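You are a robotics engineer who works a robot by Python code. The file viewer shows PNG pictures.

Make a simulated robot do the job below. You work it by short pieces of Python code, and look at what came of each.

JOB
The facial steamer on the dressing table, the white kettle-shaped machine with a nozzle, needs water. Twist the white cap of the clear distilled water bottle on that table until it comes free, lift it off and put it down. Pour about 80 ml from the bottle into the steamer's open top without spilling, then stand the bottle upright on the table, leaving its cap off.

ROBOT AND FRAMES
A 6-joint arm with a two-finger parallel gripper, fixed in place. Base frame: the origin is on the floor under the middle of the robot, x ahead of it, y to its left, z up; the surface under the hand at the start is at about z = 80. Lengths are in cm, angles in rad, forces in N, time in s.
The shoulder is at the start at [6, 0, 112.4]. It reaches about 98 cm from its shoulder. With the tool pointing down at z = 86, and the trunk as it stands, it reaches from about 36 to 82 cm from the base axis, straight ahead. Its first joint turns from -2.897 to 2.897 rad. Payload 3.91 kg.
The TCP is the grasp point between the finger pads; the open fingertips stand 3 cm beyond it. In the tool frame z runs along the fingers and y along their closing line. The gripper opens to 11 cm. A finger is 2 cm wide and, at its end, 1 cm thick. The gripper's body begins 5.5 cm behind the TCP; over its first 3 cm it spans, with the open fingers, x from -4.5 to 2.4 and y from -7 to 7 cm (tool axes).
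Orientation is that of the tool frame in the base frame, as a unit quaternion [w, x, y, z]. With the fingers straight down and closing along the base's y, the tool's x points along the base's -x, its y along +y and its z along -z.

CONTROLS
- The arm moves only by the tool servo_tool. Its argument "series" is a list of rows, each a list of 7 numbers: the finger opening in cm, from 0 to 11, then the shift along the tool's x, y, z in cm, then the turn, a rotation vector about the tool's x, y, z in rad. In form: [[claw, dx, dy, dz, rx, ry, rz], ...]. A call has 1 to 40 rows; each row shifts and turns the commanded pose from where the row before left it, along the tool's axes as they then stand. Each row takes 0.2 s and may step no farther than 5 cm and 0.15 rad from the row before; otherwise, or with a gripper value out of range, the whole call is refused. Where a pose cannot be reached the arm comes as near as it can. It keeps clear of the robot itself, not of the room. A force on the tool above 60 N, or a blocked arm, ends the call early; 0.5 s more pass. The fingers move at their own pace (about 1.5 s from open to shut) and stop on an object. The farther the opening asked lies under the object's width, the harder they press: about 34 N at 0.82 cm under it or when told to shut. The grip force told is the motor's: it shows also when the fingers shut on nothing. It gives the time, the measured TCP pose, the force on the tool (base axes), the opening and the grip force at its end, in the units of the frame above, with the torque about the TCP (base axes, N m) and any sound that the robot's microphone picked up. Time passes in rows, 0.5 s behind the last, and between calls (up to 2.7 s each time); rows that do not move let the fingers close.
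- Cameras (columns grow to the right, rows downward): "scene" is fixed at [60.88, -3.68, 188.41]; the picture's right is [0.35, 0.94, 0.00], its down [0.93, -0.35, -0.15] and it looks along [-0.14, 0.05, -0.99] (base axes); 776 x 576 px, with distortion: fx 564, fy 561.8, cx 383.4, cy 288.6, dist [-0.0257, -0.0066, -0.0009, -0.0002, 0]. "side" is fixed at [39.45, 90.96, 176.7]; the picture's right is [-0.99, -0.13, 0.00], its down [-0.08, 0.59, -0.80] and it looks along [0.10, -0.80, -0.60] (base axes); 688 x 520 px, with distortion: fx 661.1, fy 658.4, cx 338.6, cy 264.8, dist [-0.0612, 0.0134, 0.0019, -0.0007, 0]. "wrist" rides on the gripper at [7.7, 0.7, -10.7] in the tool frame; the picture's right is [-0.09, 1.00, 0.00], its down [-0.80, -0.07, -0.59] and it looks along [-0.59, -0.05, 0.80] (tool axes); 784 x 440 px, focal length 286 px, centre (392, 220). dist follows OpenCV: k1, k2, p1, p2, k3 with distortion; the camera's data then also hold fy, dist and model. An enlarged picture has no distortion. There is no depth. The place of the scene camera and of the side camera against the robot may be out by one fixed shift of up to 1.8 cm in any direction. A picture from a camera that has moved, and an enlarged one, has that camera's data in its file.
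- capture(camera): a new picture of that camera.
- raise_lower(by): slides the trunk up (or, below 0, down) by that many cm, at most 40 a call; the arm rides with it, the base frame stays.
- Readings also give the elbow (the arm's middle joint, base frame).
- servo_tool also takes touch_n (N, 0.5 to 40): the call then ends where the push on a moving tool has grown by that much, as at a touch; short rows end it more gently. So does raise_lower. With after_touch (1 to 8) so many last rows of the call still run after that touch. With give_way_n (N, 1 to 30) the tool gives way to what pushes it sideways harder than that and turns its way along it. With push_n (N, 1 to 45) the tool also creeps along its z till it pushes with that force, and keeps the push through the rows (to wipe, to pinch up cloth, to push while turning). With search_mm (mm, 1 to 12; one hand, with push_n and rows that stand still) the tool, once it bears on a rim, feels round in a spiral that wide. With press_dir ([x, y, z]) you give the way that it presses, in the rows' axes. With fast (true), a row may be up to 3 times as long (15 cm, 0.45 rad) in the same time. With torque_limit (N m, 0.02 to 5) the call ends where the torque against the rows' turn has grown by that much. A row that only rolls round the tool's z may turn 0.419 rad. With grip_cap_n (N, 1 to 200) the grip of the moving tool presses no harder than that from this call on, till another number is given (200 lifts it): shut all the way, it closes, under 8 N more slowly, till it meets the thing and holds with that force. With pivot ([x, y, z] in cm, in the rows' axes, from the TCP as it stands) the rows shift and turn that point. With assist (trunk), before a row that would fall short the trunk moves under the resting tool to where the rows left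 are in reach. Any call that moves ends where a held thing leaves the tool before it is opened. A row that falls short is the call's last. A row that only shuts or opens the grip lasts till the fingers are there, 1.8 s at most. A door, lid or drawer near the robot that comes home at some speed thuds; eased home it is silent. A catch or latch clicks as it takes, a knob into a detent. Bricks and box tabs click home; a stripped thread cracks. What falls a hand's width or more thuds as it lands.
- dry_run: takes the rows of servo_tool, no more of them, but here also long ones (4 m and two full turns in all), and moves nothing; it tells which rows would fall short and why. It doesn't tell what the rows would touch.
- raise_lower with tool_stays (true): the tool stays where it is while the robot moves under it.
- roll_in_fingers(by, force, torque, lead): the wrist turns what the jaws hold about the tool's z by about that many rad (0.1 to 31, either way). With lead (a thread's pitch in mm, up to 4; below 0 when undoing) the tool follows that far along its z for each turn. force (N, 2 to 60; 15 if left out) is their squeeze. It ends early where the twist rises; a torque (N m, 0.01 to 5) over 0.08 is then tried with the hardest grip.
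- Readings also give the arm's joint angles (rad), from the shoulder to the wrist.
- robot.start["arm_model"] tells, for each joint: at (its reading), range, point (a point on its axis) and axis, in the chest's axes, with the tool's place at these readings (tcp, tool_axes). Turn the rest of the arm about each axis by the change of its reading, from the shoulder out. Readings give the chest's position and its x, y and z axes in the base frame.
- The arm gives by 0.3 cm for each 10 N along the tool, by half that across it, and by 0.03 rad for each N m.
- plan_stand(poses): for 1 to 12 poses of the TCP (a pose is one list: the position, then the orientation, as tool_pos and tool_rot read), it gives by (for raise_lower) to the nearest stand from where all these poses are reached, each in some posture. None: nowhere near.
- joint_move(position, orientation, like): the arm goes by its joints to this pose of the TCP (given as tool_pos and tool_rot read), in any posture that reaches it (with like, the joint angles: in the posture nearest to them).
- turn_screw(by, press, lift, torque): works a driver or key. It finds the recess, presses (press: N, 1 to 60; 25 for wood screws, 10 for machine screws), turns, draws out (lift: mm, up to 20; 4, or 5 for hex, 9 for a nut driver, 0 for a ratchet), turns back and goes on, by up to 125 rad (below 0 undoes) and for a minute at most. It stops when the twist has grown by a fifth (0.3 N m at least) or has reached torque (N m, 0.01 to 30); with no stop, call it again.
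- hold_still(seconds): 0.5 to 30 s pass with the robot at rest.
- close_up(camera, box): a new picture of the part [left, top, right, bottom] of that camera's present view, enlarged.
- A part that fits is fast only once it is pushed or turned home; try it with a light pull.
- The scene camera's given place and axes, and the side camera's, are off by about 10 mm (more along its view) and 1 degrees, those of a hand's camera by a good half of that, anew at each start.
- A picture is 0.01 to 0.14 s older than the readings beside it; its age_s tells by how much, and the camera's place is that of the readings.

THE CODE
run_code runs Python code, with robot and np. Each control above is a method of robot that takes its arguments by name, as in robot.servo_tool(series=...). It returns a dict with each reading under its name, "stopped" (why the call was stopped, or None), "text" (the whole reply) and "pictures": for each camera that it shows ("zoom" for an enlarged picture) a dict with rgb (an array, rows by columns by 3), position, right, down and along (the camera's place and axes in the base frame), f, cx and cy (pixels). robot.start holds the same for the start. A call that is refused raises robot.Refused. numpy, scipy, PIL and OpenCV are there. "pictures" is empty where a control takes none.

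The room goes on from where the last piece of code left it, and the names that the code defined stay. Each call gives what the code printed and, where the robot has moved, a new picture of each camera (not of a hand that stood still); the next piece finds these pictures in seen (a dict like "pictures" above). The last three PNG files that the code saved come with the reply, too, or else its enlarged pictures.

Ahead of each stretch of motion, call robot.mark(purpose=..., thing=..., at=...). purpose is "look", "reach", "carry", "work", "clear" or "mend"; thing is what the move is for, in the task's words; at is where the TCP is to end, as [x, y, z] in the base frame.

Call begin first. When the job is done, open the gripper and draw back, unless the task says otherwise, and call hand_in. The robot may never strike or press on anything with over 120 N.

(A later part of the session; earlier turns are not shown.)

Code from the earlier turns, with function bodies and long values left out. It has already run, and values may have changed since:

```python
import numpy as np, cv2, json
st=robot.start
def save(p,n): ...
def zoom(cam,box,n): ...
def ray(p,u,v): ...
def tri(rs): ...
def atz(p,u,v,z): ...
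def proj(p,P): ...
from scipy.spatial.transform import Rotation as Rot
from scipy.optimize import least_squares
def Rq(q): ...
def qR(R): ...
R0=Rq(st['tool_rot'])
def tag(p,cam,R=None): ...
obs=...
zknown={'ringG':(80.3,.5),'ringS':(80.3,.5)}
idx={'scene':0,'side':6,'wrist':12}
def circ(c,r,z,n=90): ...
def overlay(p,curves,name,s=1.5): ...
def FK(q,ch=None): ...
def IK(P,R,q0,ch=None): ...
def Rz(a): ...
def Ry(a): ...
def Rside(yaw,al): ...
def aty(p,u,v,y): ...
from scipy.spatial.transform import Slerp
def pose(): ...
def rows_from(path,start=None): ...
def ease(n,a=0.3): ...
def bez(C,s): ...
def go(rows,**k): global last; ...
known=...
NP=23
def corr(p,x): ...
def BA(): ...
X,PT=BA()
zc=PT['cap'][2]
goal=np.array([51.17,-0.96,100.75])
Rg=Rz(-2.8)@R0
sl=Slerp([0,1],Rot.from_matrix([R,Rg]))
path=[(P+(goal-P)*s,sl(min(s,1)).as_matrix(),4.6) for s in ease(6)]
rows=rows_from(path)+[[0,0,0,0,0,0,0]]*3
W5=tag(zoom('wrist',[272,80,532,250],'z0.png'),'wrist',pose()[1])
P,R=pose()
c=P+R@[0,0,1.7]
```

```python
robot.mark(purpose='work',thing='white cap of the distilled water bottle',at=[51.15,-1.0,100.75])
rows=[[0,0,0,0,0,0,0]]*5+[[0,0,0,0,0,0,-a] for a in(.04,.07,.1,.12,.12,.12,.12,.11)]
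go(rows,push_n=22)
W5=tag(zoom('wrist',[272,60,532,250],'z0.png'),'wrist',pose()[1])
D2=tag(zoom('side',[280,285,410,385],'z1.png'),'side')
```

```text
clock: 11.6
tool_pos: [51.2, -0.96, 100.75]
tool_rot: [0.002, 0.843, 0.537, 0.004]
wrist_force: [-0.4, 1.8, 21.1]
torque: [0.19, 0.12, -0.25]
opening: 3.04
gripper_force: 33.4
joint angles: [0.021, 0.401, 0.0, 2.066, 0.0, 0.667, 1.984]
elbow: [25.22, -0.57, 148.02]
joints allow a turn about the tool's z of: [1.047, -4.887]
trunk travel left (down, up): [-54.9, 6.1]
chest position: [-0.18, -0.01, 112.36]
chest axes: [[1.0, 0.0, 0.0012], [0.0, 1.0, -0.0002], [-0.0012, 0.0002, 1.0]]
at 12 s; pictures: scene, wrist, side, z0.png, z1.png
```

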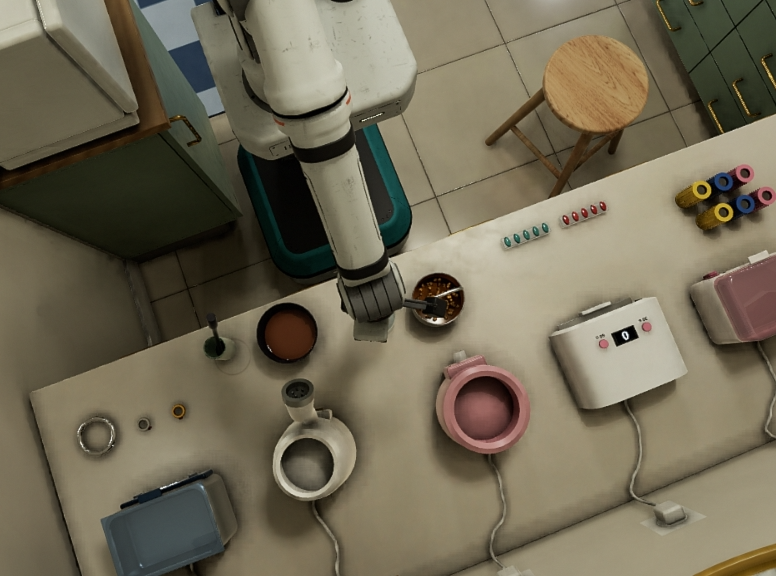

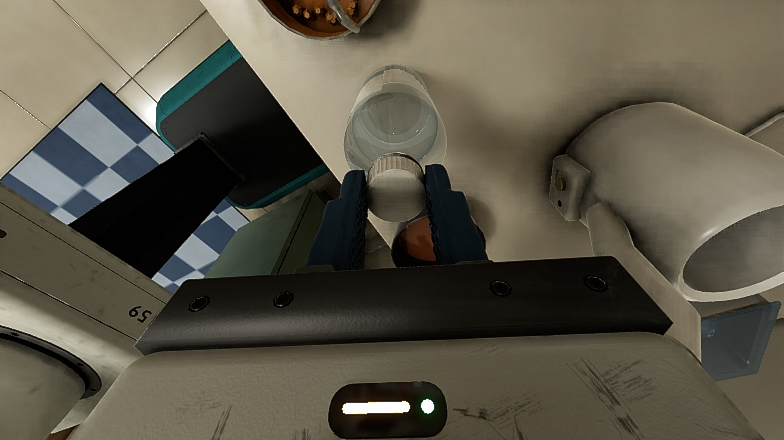

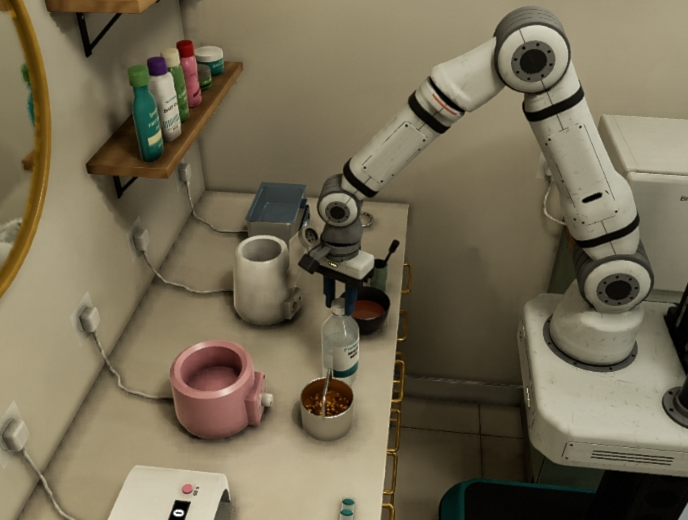

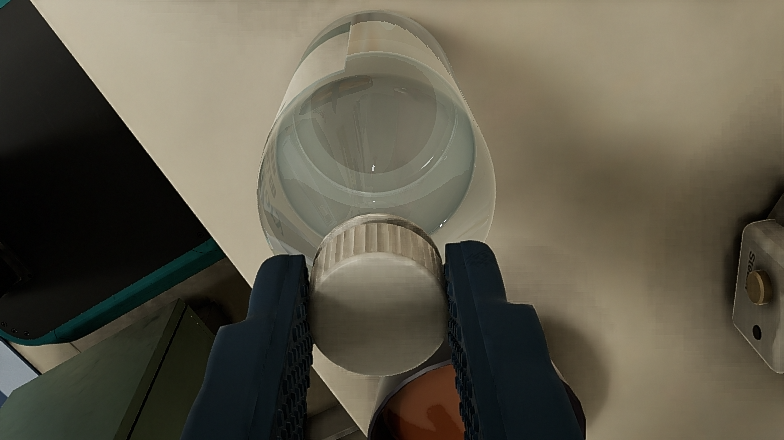

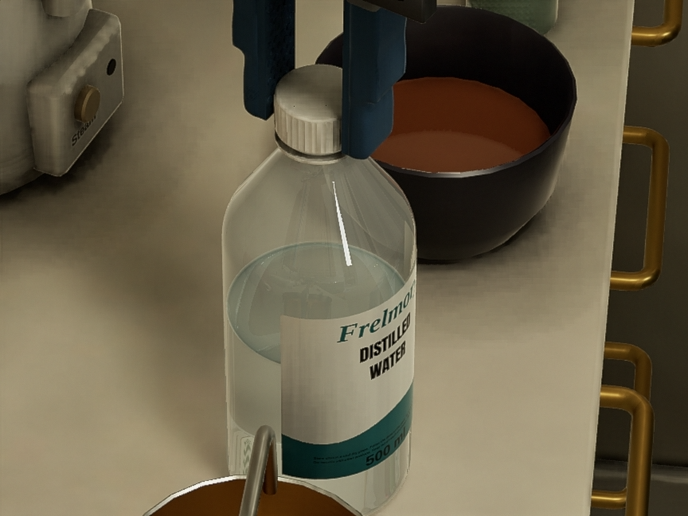

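```python
rows=[[0,0,0,0,0,0,0]]*4+[[0,0,0,0,0,0,-a] for a in(.04,.07,.09,.1,.1,.1)]
go(rows,push_n=38)
W5=tag(zoom('wrist',[272,60,532,250],'z0.png'),'wrist',pose()[1])
D2=tag(zoom('side',[280,285,410,385],'z1.png'),'side')
```

```text
clock: 14.1
tool_pos: [51.22, -0.98, 100.73]
tool_rot: [0.005, 0.684, 0.73, 0.002]
wrist_force: [-2.7, 1.2, 39.1]
torque: [0.09, 0.1, -0.1]
opening: 3.04
gripper_force: 34.1
joint angles: [0.021, 0.407, 0.0, 2.063, -0.003, 0.667, 1.487]
elbow: [25.73, -0.24, 147.87]
joints allow a turn about the tool's z of: [1.396, -4.363]
trunk travel left (down, up): [-54.9, 6.1]
chest position: [-0.09, 0.05, 112.53]
chest axes: [[1.0, 0.0, 0.0025], [0.0, 1.0, -0.0002], [-0.0025, 0.0002, 1.0]]
at 14 s; pictures: scene, wrist, side, z0.png, z1.png
```

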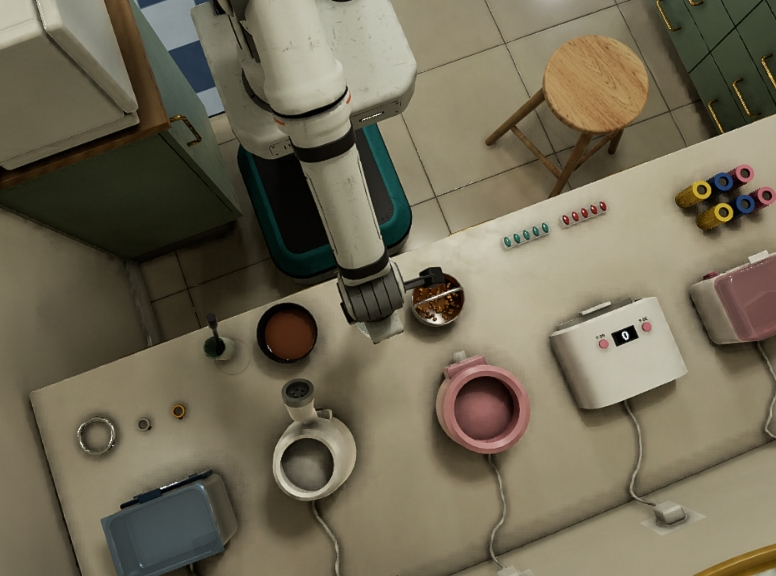

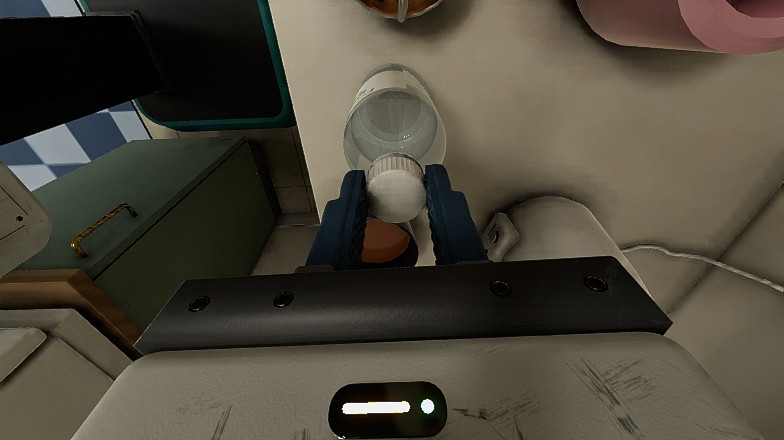

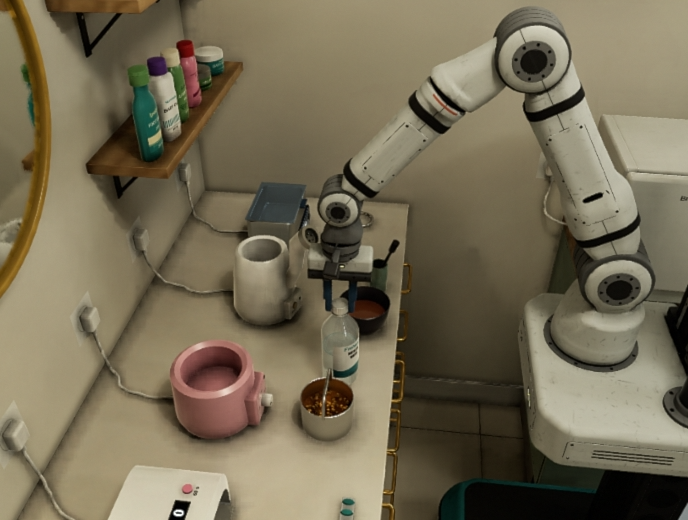

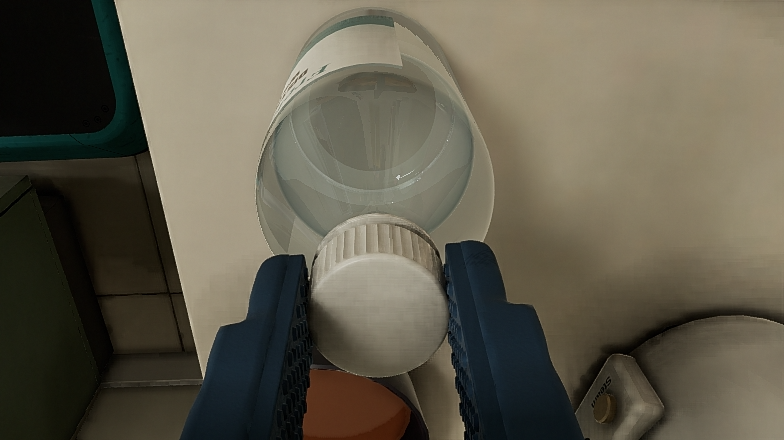

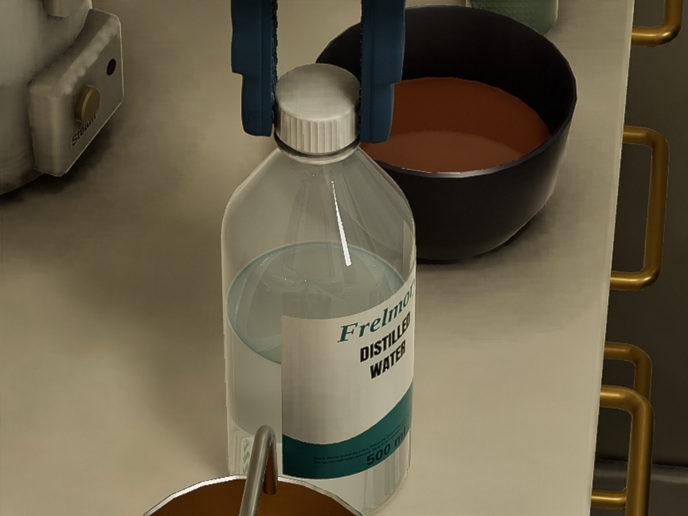

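```python
s=np.diff(np.r_[0,ease(20,.2)])*4.33
rows=[[0,0,0,0,0,0,-float(a)] for a in s];print(s.max())
go(rows,push_n=15)
W5=tag(zoom('wrist',[272,60,532,250],'z0.png'),'wrist',pose()[1])
D2=tag(zoom('side',[280,285,410,385],'z1.png'),'side')
```

```text
0.25283444794156273
clock: 18.4
tool_pos: [51.08, -1.0, 100.98]
tool_rot: [0.001, 0.988, -0.157, 0.004]
wrist_force: [1.0, -1.3, 14.4]
torque: [-0.02, 0.1, 0.0]
opening: 3.04
gripper_force: 33.8
joint angles: [0.019, 0.396, 0.0, 2.065, -0.005, 0.675, -2.843]
elbow: [24.85, -0.48, 147.93]
joints allow a turn about the tool's z of: [5.76, -0.175]
trunk travel left (down, up): [-54.9, 6.1]
chest position: [0.04, -0.02, 112.38]
chest axes: [[1.0, 0.0, 0.0007], [0.0, 1.0, 0.0], [-0.0007, 0.0, 1.0]]
at 18 s; pictures: scene, wrist, side, z0.png, z1.png
```

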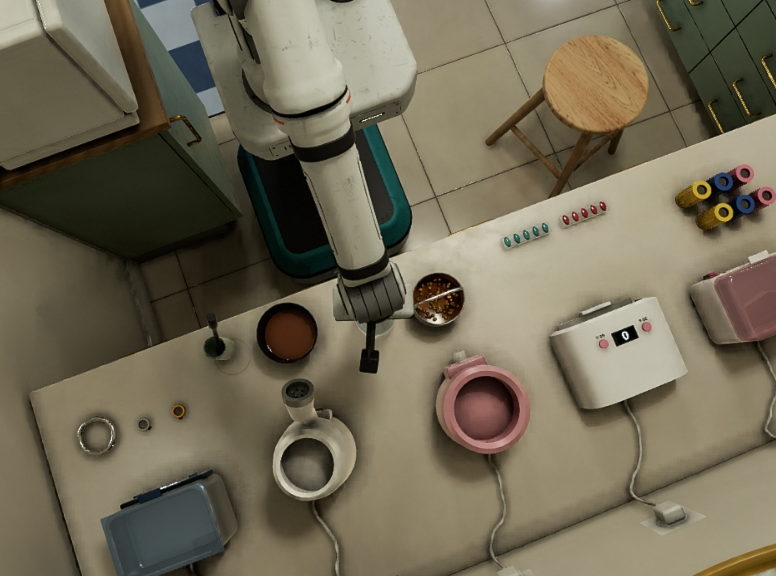

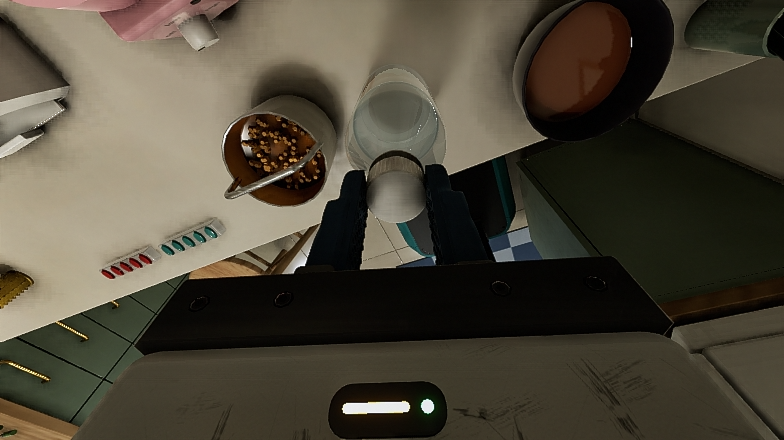

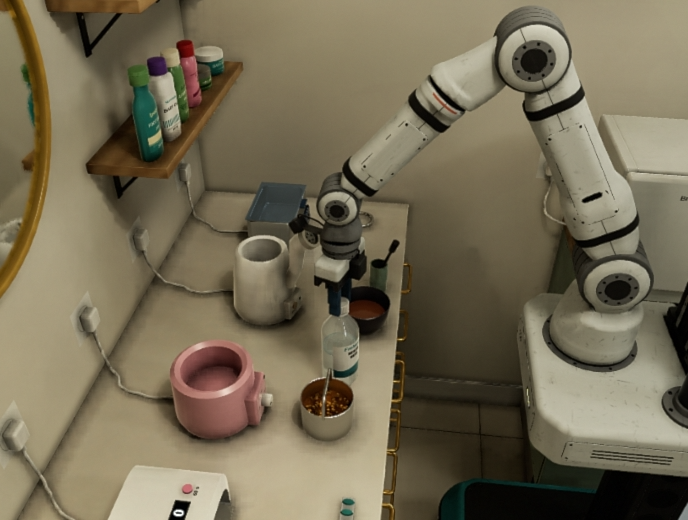

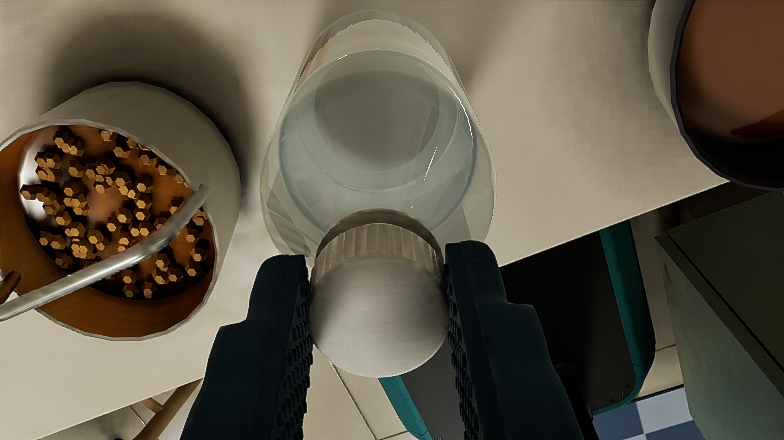

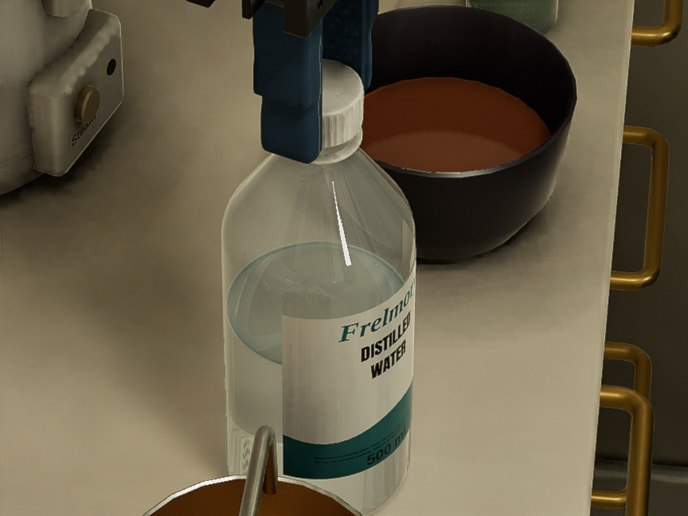

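```python
robot.mark(purpose='work',thing='white cap of the distilled water bottle',at=[51.1,-1.0,101.6])
go([[0,0,0,-.25,0,0,0]]*4+[[0,0,0,0,0,0,0]]*3)
W5=tag(zoom('wrist',[272,60,532,250],'z0.png'),'wrist',pose()[1])
D2=tag(zoom('side',[280,285,410,385],'z1.png'),'side')
```

```text
clock: 20.3
tool_pos: [51.26, -0.94, 101.25]
tool_rot: [0.002, 0.988, -0.157, 0.002]
wrist_force: [0.0, -0.1, 0.6]
mean force: [0.42, -0.32, -0.06]
torque: [0.01, -0.03, 0.01]
opening: 3.04
gripper_force: 34.3
joint angles: [0.021, 0.389, 0.0, 2.066, -0.005, 0.681, -2.845]
elbow: [24.67, -0.47, 147.89]
joints allow a turn about the tool's z of: [5.76, -0.175]
trunk travel left (down, up): [-54.9, 6.1]
chest position: [0.06, 0.05, 112.4]
chest axes: [[1.0, 0.0, -0.0002], [0.0, 1.0, 0.0], [0.0002, 0.0, 1.0]]
at 20 s; pictures: scene, wrist, side, z0.png, z1.png
```

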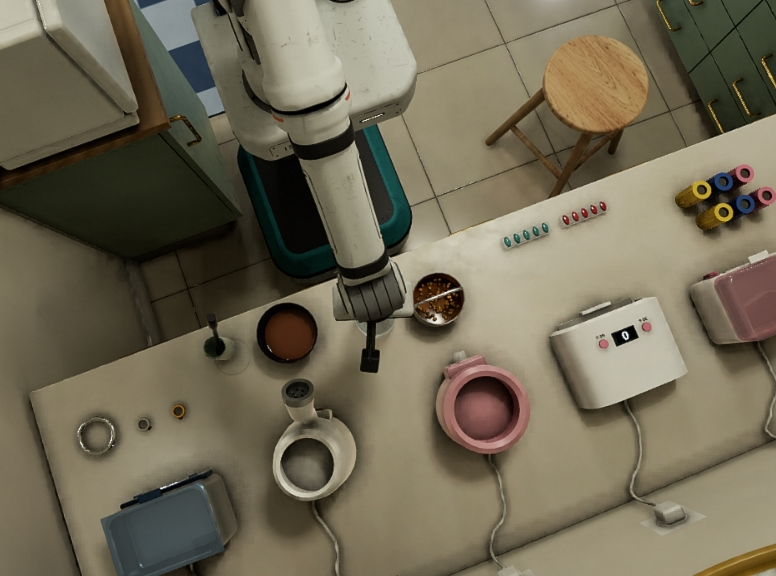

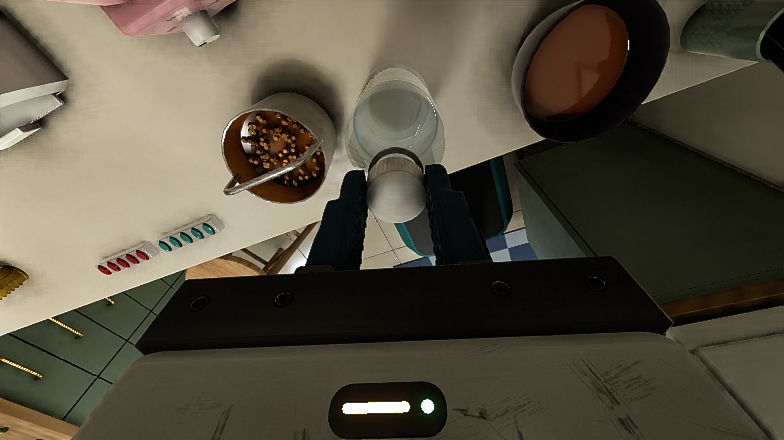

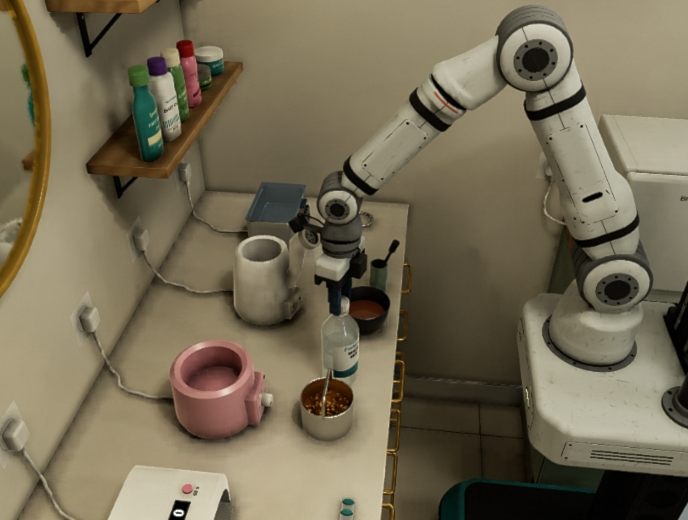

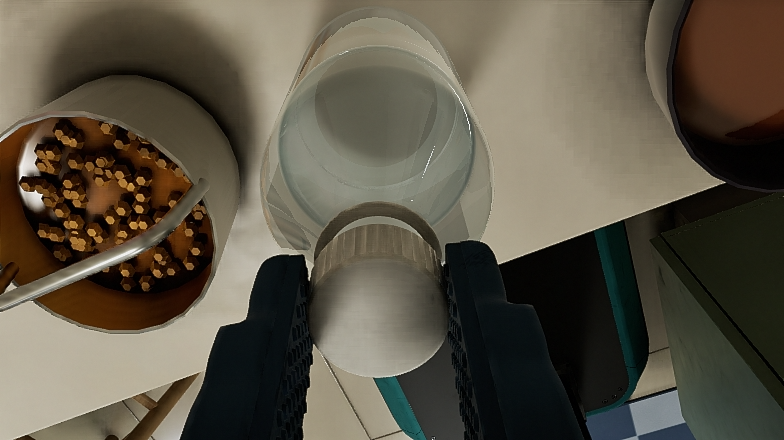

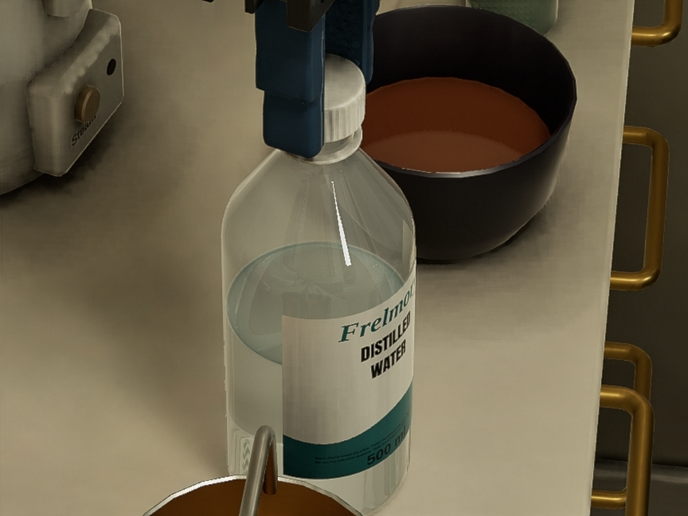

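```python
robot.mark(purpose='carry',thing='white cap of the distilled water bottle',at=[55.5,23.0,83.3])
last=robot.raise_lower(by=5.7);print(last['text'])
D2=tag(zoom('side',[280,285,410,385],'z1.png'),'side')
W5=tag(zoom('wrist',[292,40,512,230],'z0.png'),'wrist',pose()[1])
D3=tag(zoom('side',[295,280,385,350],'z2.png'),'side')
```

```text
clock: 21.6
tool_pos: [51.08, -1.0, 106.73]
tool_rot: [0.002, 0.988, -0.157, 0.002]
wrist_force: [-0.2, -0.4, -0.7]
torque: [0.01, 0.0, -0.05]
opening: 3.04
gripper_force: 34.0
joint angles: [0.021, 0.391, 0.0, 2.068, -0.005, 0.677, -2.845]
elbow: [24.66, -0.51, 153.58]
trunk travel left (down, up): [-60.6, 0.4]
chest position: [0.1, 0.1, 118.11]
chest axes: [[1.0, 0.0, -0.0001], [0.0, 1.0, -0.0001], [0.0001, 0.0001, 1.0]]
at 22 s; pictures: scene, wrist, side, z1.png, z0.png, z2.png
```

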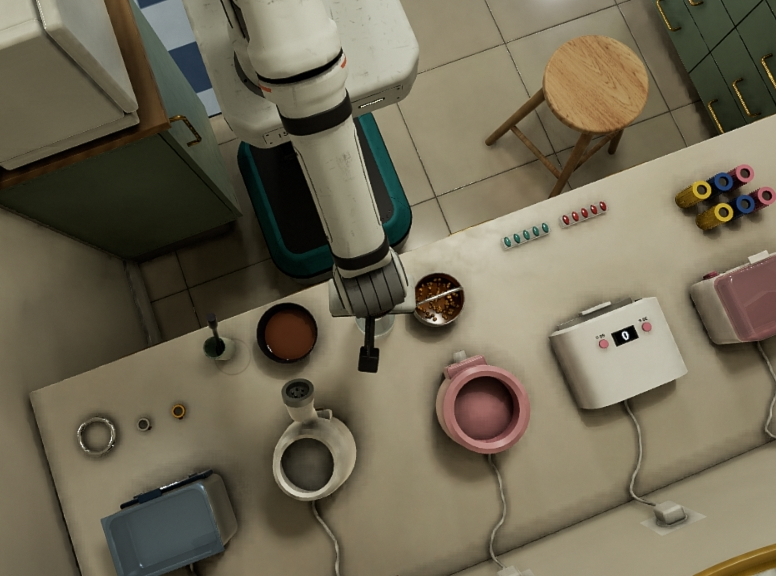

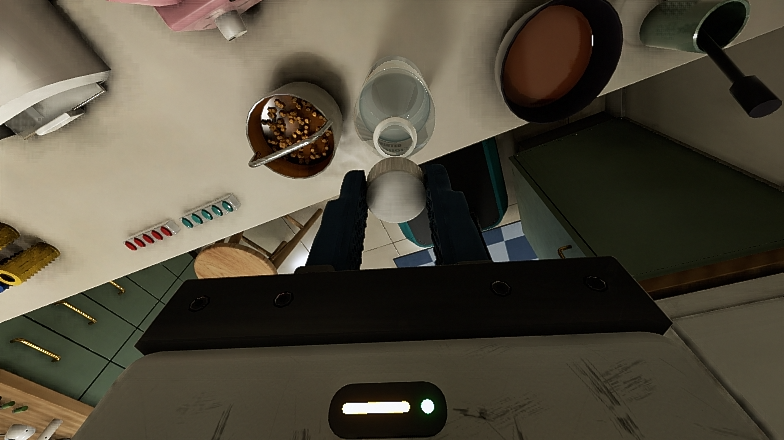

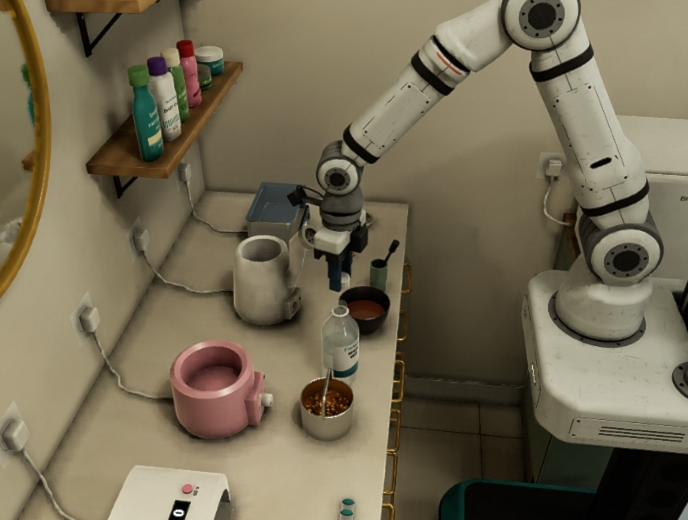

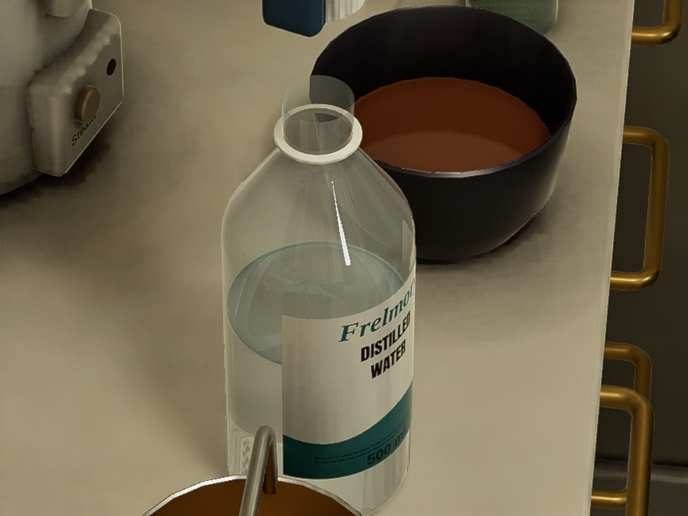

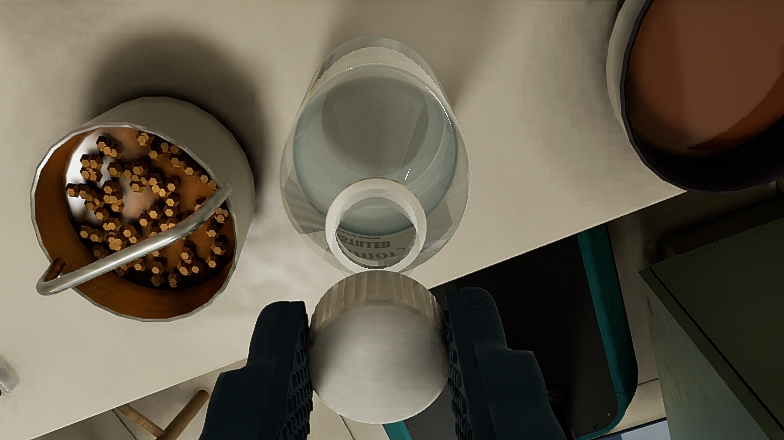

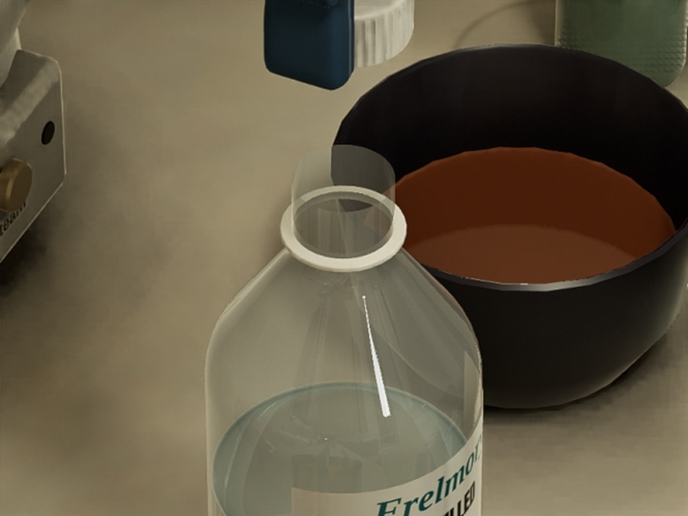

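```python
sc0=corr(st['pictures']['scene'],X)
print('lamp',atz(sc0,550,336,84),atz(sc0,556,326,80.5),atz(sc0,582,310,81),atz(sc0,585,408,82),atz(sc0,655,297,89))
chest=np.array([0.05,0,118.11])
def box(x,y,z,d=0.8):
    g=[np.linspace(a,b,max(2,int((b-a)/d)+2)) for a,b in(x,y,z)]
    return np.array(np.meshgrid(*g)).reshape(3,-1).T
def cyl(r,z0,z1):
    return np.vstack([circ([0,0],r,z,24) for z in np.arange(z0,z1+.01,1)])
def hand(o):
    h=o/2
    return {'fing':np.vstack([box((-1,1),(h,h+1),(1,3)),box((-1,1),(-h-1,-h),(1,3)),box((-1.2,1.2),(h,h+1.6),(-5.3,1)),box((-1.2,1.2),(-h-1.6,-h),(-5.3,1))]),
     'body':np.vstack([box((-2.4,2.4),(-5.6,5.6),(-10.5,-5.2)),box((-4.6,-2.3),(-3.2,3.2),(-10.5,-6)),cyl(3.8,-17,-10.5),box((-4.5,4.5),(-5,5),(-25,-16),1.5)]),
     'cam':np.vstack([box((7,11.2),(-1.2,2.6),(-14.2,-10.2)),box((3,8),(-1,1),(-13.5,-11.5))])}
def dcyl(Q,c,r,zt):
    a=np.hypot(Q[:,0]-c[0],Q[:,1]-c[1])-r;b=Q[:,2]-zt
    return np.hypot(np.maximum(a,0),np.maximum(b,0))+np.minimum(np.maximum(a,b),0)
def dcap(Q,a,b,r):
    a=np.array(a,float);b=np.array(b,float);t=np.clip((Q-a)@(b-a)/((b-a)@(b-a)),0,1)
    return np.linalg.norm(Q-a-t[:,None]*(b-a),axis=1)-r
def dbox(Q,lo,hi):
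    d=np.maximum(np.array(lo)-Q,Q-np.array(hi));return np.linalg.norm(np.maximum(d,0),axis=1)+np.minimum(d.max(1),0)
cb=np.array([51.22,-0.97])
OB={'table':lambda Q:dbox(Q,[40.3,-70,0],[100,100,80.2]),
'pot':lambda Q:np.minimum(dcyl(Q,(52,11.2),4.9,86.8),dbox(Q,[51.7,6.2,80],[52.7,16.3,90.2])),
'bowl':lambda Q:dcyl(Q,(48,-16.9),5.7,86.2),'brush':lambda Q:dcap(Q,(46,-30,85),(42.3,-26.4,95.8),1.2),
'steamer':lambda Q:np.minimum(dcyl(Q,(70.35,-19.85),5.4,96.3),dcyl(Q,(70.35,-19.85),6.4,93)),
'nozzle':lambda Q:np.minimum(dcap(Q,(64.5,-17.8,89),(62,-17,100.5),1.9),dcap(Q,(62,-17,100.5),(59,-16,103.1),2.6)),
'pink':lambda Q:np.minimum(dcyl(Q,(73,11),7.8,91.5),dbox(Q,[61.5,7,80],[67,15,89.5])),
'lamp':lambda Q:dbox(Q,[61.5,28,80],[82,50,90]),
'shelf':lambda Q:dbox(Q,[82,-65,110],[100,-3,145]),'wall':lambda Q:99-Q[:,0],
'chest':lambda Q:dbox(Q,[-20,-15,85],[18.5,21,102.5])}
def dbottle(Q): return np.min([dcyl(Q,cb,r,z) for r,z in[(3.55,93.2),(3.3,94),(2.9,95),(2.45,96),(2,97),(1.55,98.8)]],axis=0)
def clear(path,bottle=True,extra=None):
    out={}
    for i,(p,r,o) in enumerate(path):
        H=hand(o)
        if extra is not None:H['held']=extra
        for hn,h in H.items():
            Q=h@r.T+p
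            for n,f in list(OB.items())+([('bottle',dbottle)] if bottle else []):
                d=f(Q).min()
                if d<out.get((hn,n),(4,))[0]: out[(hn,n)]=(round(float(d),2),i)
    return out
P,R=pose();y0=np.arctan2(-R[1,0],-R[0,0]);print(y0)
goal=np.array([55.3,24.0,84.6]);y1=np.arctan2(24,49.3)
path=[(bez([P,P+[2,14,1.5],goal+[0,0,20],goal],s),Rz(y0+(y1-y0)*min(1,np.sin(min(1,s/.9)*np.pi/2)*.35+.65*s))@R0,3.1) for s in ease(23,.22)]
print(clear(path));rows=rows_from(path);print(np.abs(np.array(rows)).max(0))
```

```text
lamp [66.09  28.243 84.   ] [64.917 31.165 80.5  ] [63.903 36.964 81.   ] [80.956 29.549 82.   ] [66.367 47.283 89.   ]
2.826421756125323
{('fing', 'table'): (1.4, 22), ('body', 'pot'): (3.31, 22), ('body', 'lamp'): (2.8, 22)}
[3.1   1.529 1.766 2.395 0.003 0.005 0.151]
at 22 s; pictures: none, as the robot has not moved
```

```python
goal=np.array([55.3,24.0,84.3])
path=[(bez([P,P+[2,14,1.5],goal+[0,0,20],goal],s),Rz(y0+(y1-y0)*min(1,np.sin(min(1,s/.9)*np.pi/2)*.35+.65*s))@R0,0) for s in ease(24,.22)]
rows=rows_from(path)
d=robot.dry_run(series=rows)['text'];print(d)
if 'every row' in d:
    go(rows)
    go([[0,0,0,.2,0,0,0]]*9,touch_n=3)
    D4=tag(zoom('wrist',[292,100,512,250],'z0.png'),'wrist',pose()[1])
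```

```text
every row is in reach
clock: 26.7
tool_pos: [55.18, 24.08, 84.4]
tool_rot: [-0.001, -0.227, 0.974, -0.001]
wrist_force: [-0.6, 0.1, -0.2]
torque: [-0.01, 0.01, 0.04]
opening: 3.04
gripper_force: 33.9
joint angles: [-0.456, 0.995, 0.0, 1.709, -0.003, 0.44, 0.0]
elbow: [38.04, 15.83, 136.7]
joints allow a turn about the tool's z of: [2.967, -2.967]
trunk travel left (down, up): [-60.6, 0.4]
chest position: [0.1, 0.1, 118.11]
chest axes: [[1.0, 0.0, -0.0002], [0.0, 1.0, -0.0001], [0.0002, 0.0001, 1.0]]
clock: 28.9
tool_pos: [55.27, 24.13, 83.16]
tool_rot: [-0.001, -0.228, 0.974, -0.001]
wrist_force: [0.2, -0.6, 0.6]
torque: [-0.02, 0.02, 0.01]
opening: 3.04
gripper_force: 34.5
joint angles: [-0.456, 1.023, 0.0, 1.691, -0.003, 0.428, 0.0]
elbow: [38.61, 16.05, 136.15]
joints allow a turn about the tool's z of: [2.967, -2.967]
trunk travel left (down, up): [-60.6, 0.4]
chest position: [0.09, 0.09, 118.11]
chest axes: [[1.0, 0.0, -0.0001], [0.0, 1.0, 0.0], [0.0001, 0.0, 1.0]]
stopped in row 9: the force on the tool changed by as much as was asked; the commanded pose now lies on the row's line, as far along as the tool got
at 29 s; pictures: scene, wrist, side, z0.png
```

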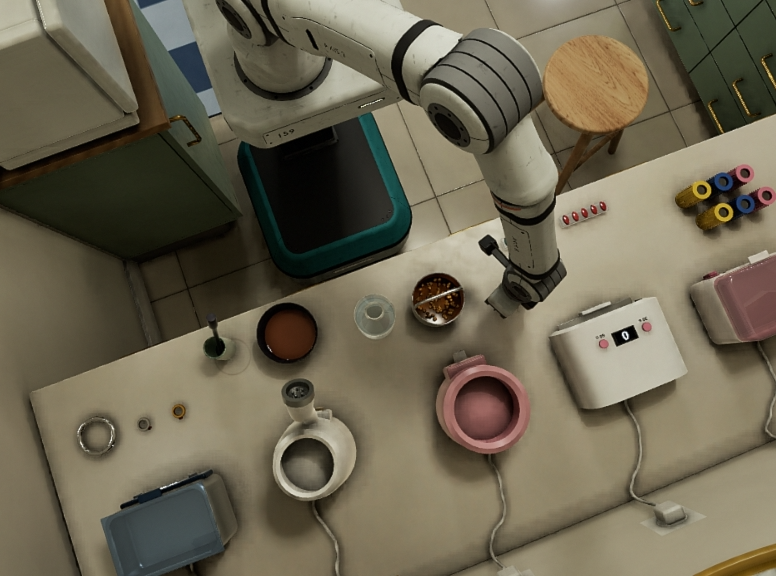

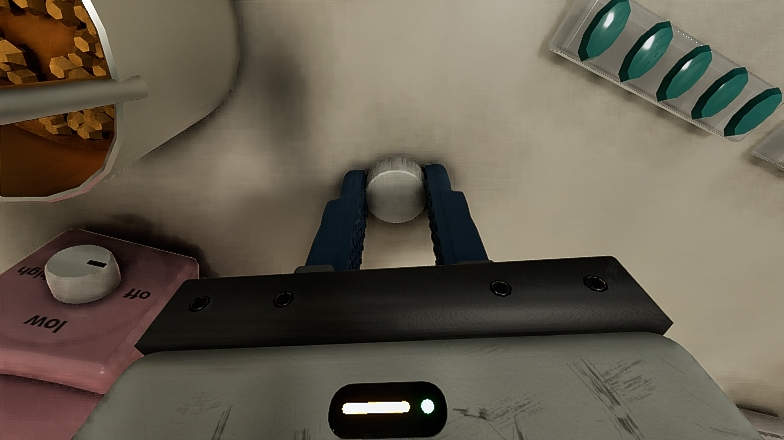

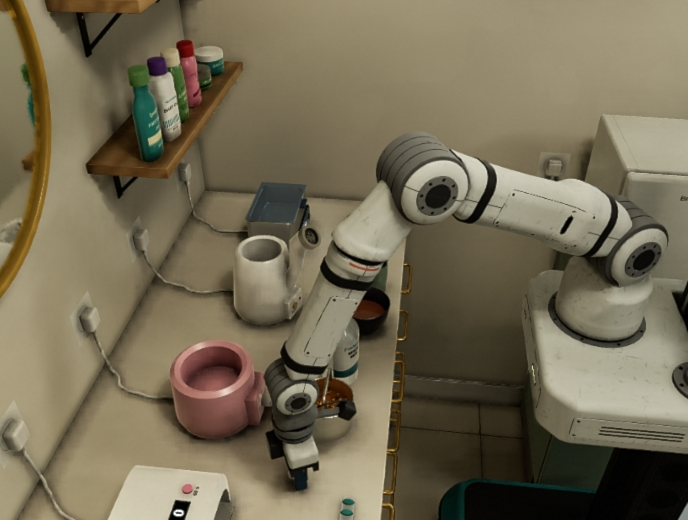

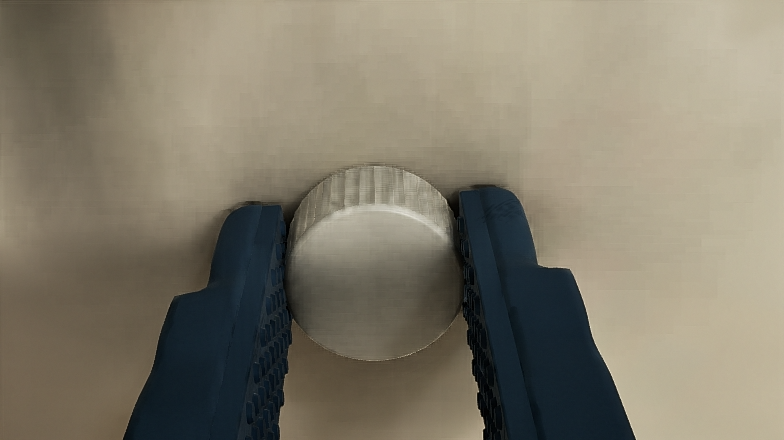

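```python
S5=tag(zoom('scene',[309,268,439,364],'z0.png'),'scene')
print(tri([ray(corr(D3,X),344,228),ray(corr(W5,X),376,227)]))
cv=[circ(cb,1.28,98.8),circ(cb,1.57,97.25),circ(cb,3.55,92.7),circ(cb,3.42,88.7)]
overlay(S5,cv,'z0.png',2);overlay(D3,cv,'z1.png',2);overlay(W5,cv,'z2.png',2)
```

```text
(array([51.156, -0.914, 97.094]), [0.05986270514912905, 0.059862705149135664])
at 29 s; pictures: z0.png, z1.png, z2.png
```

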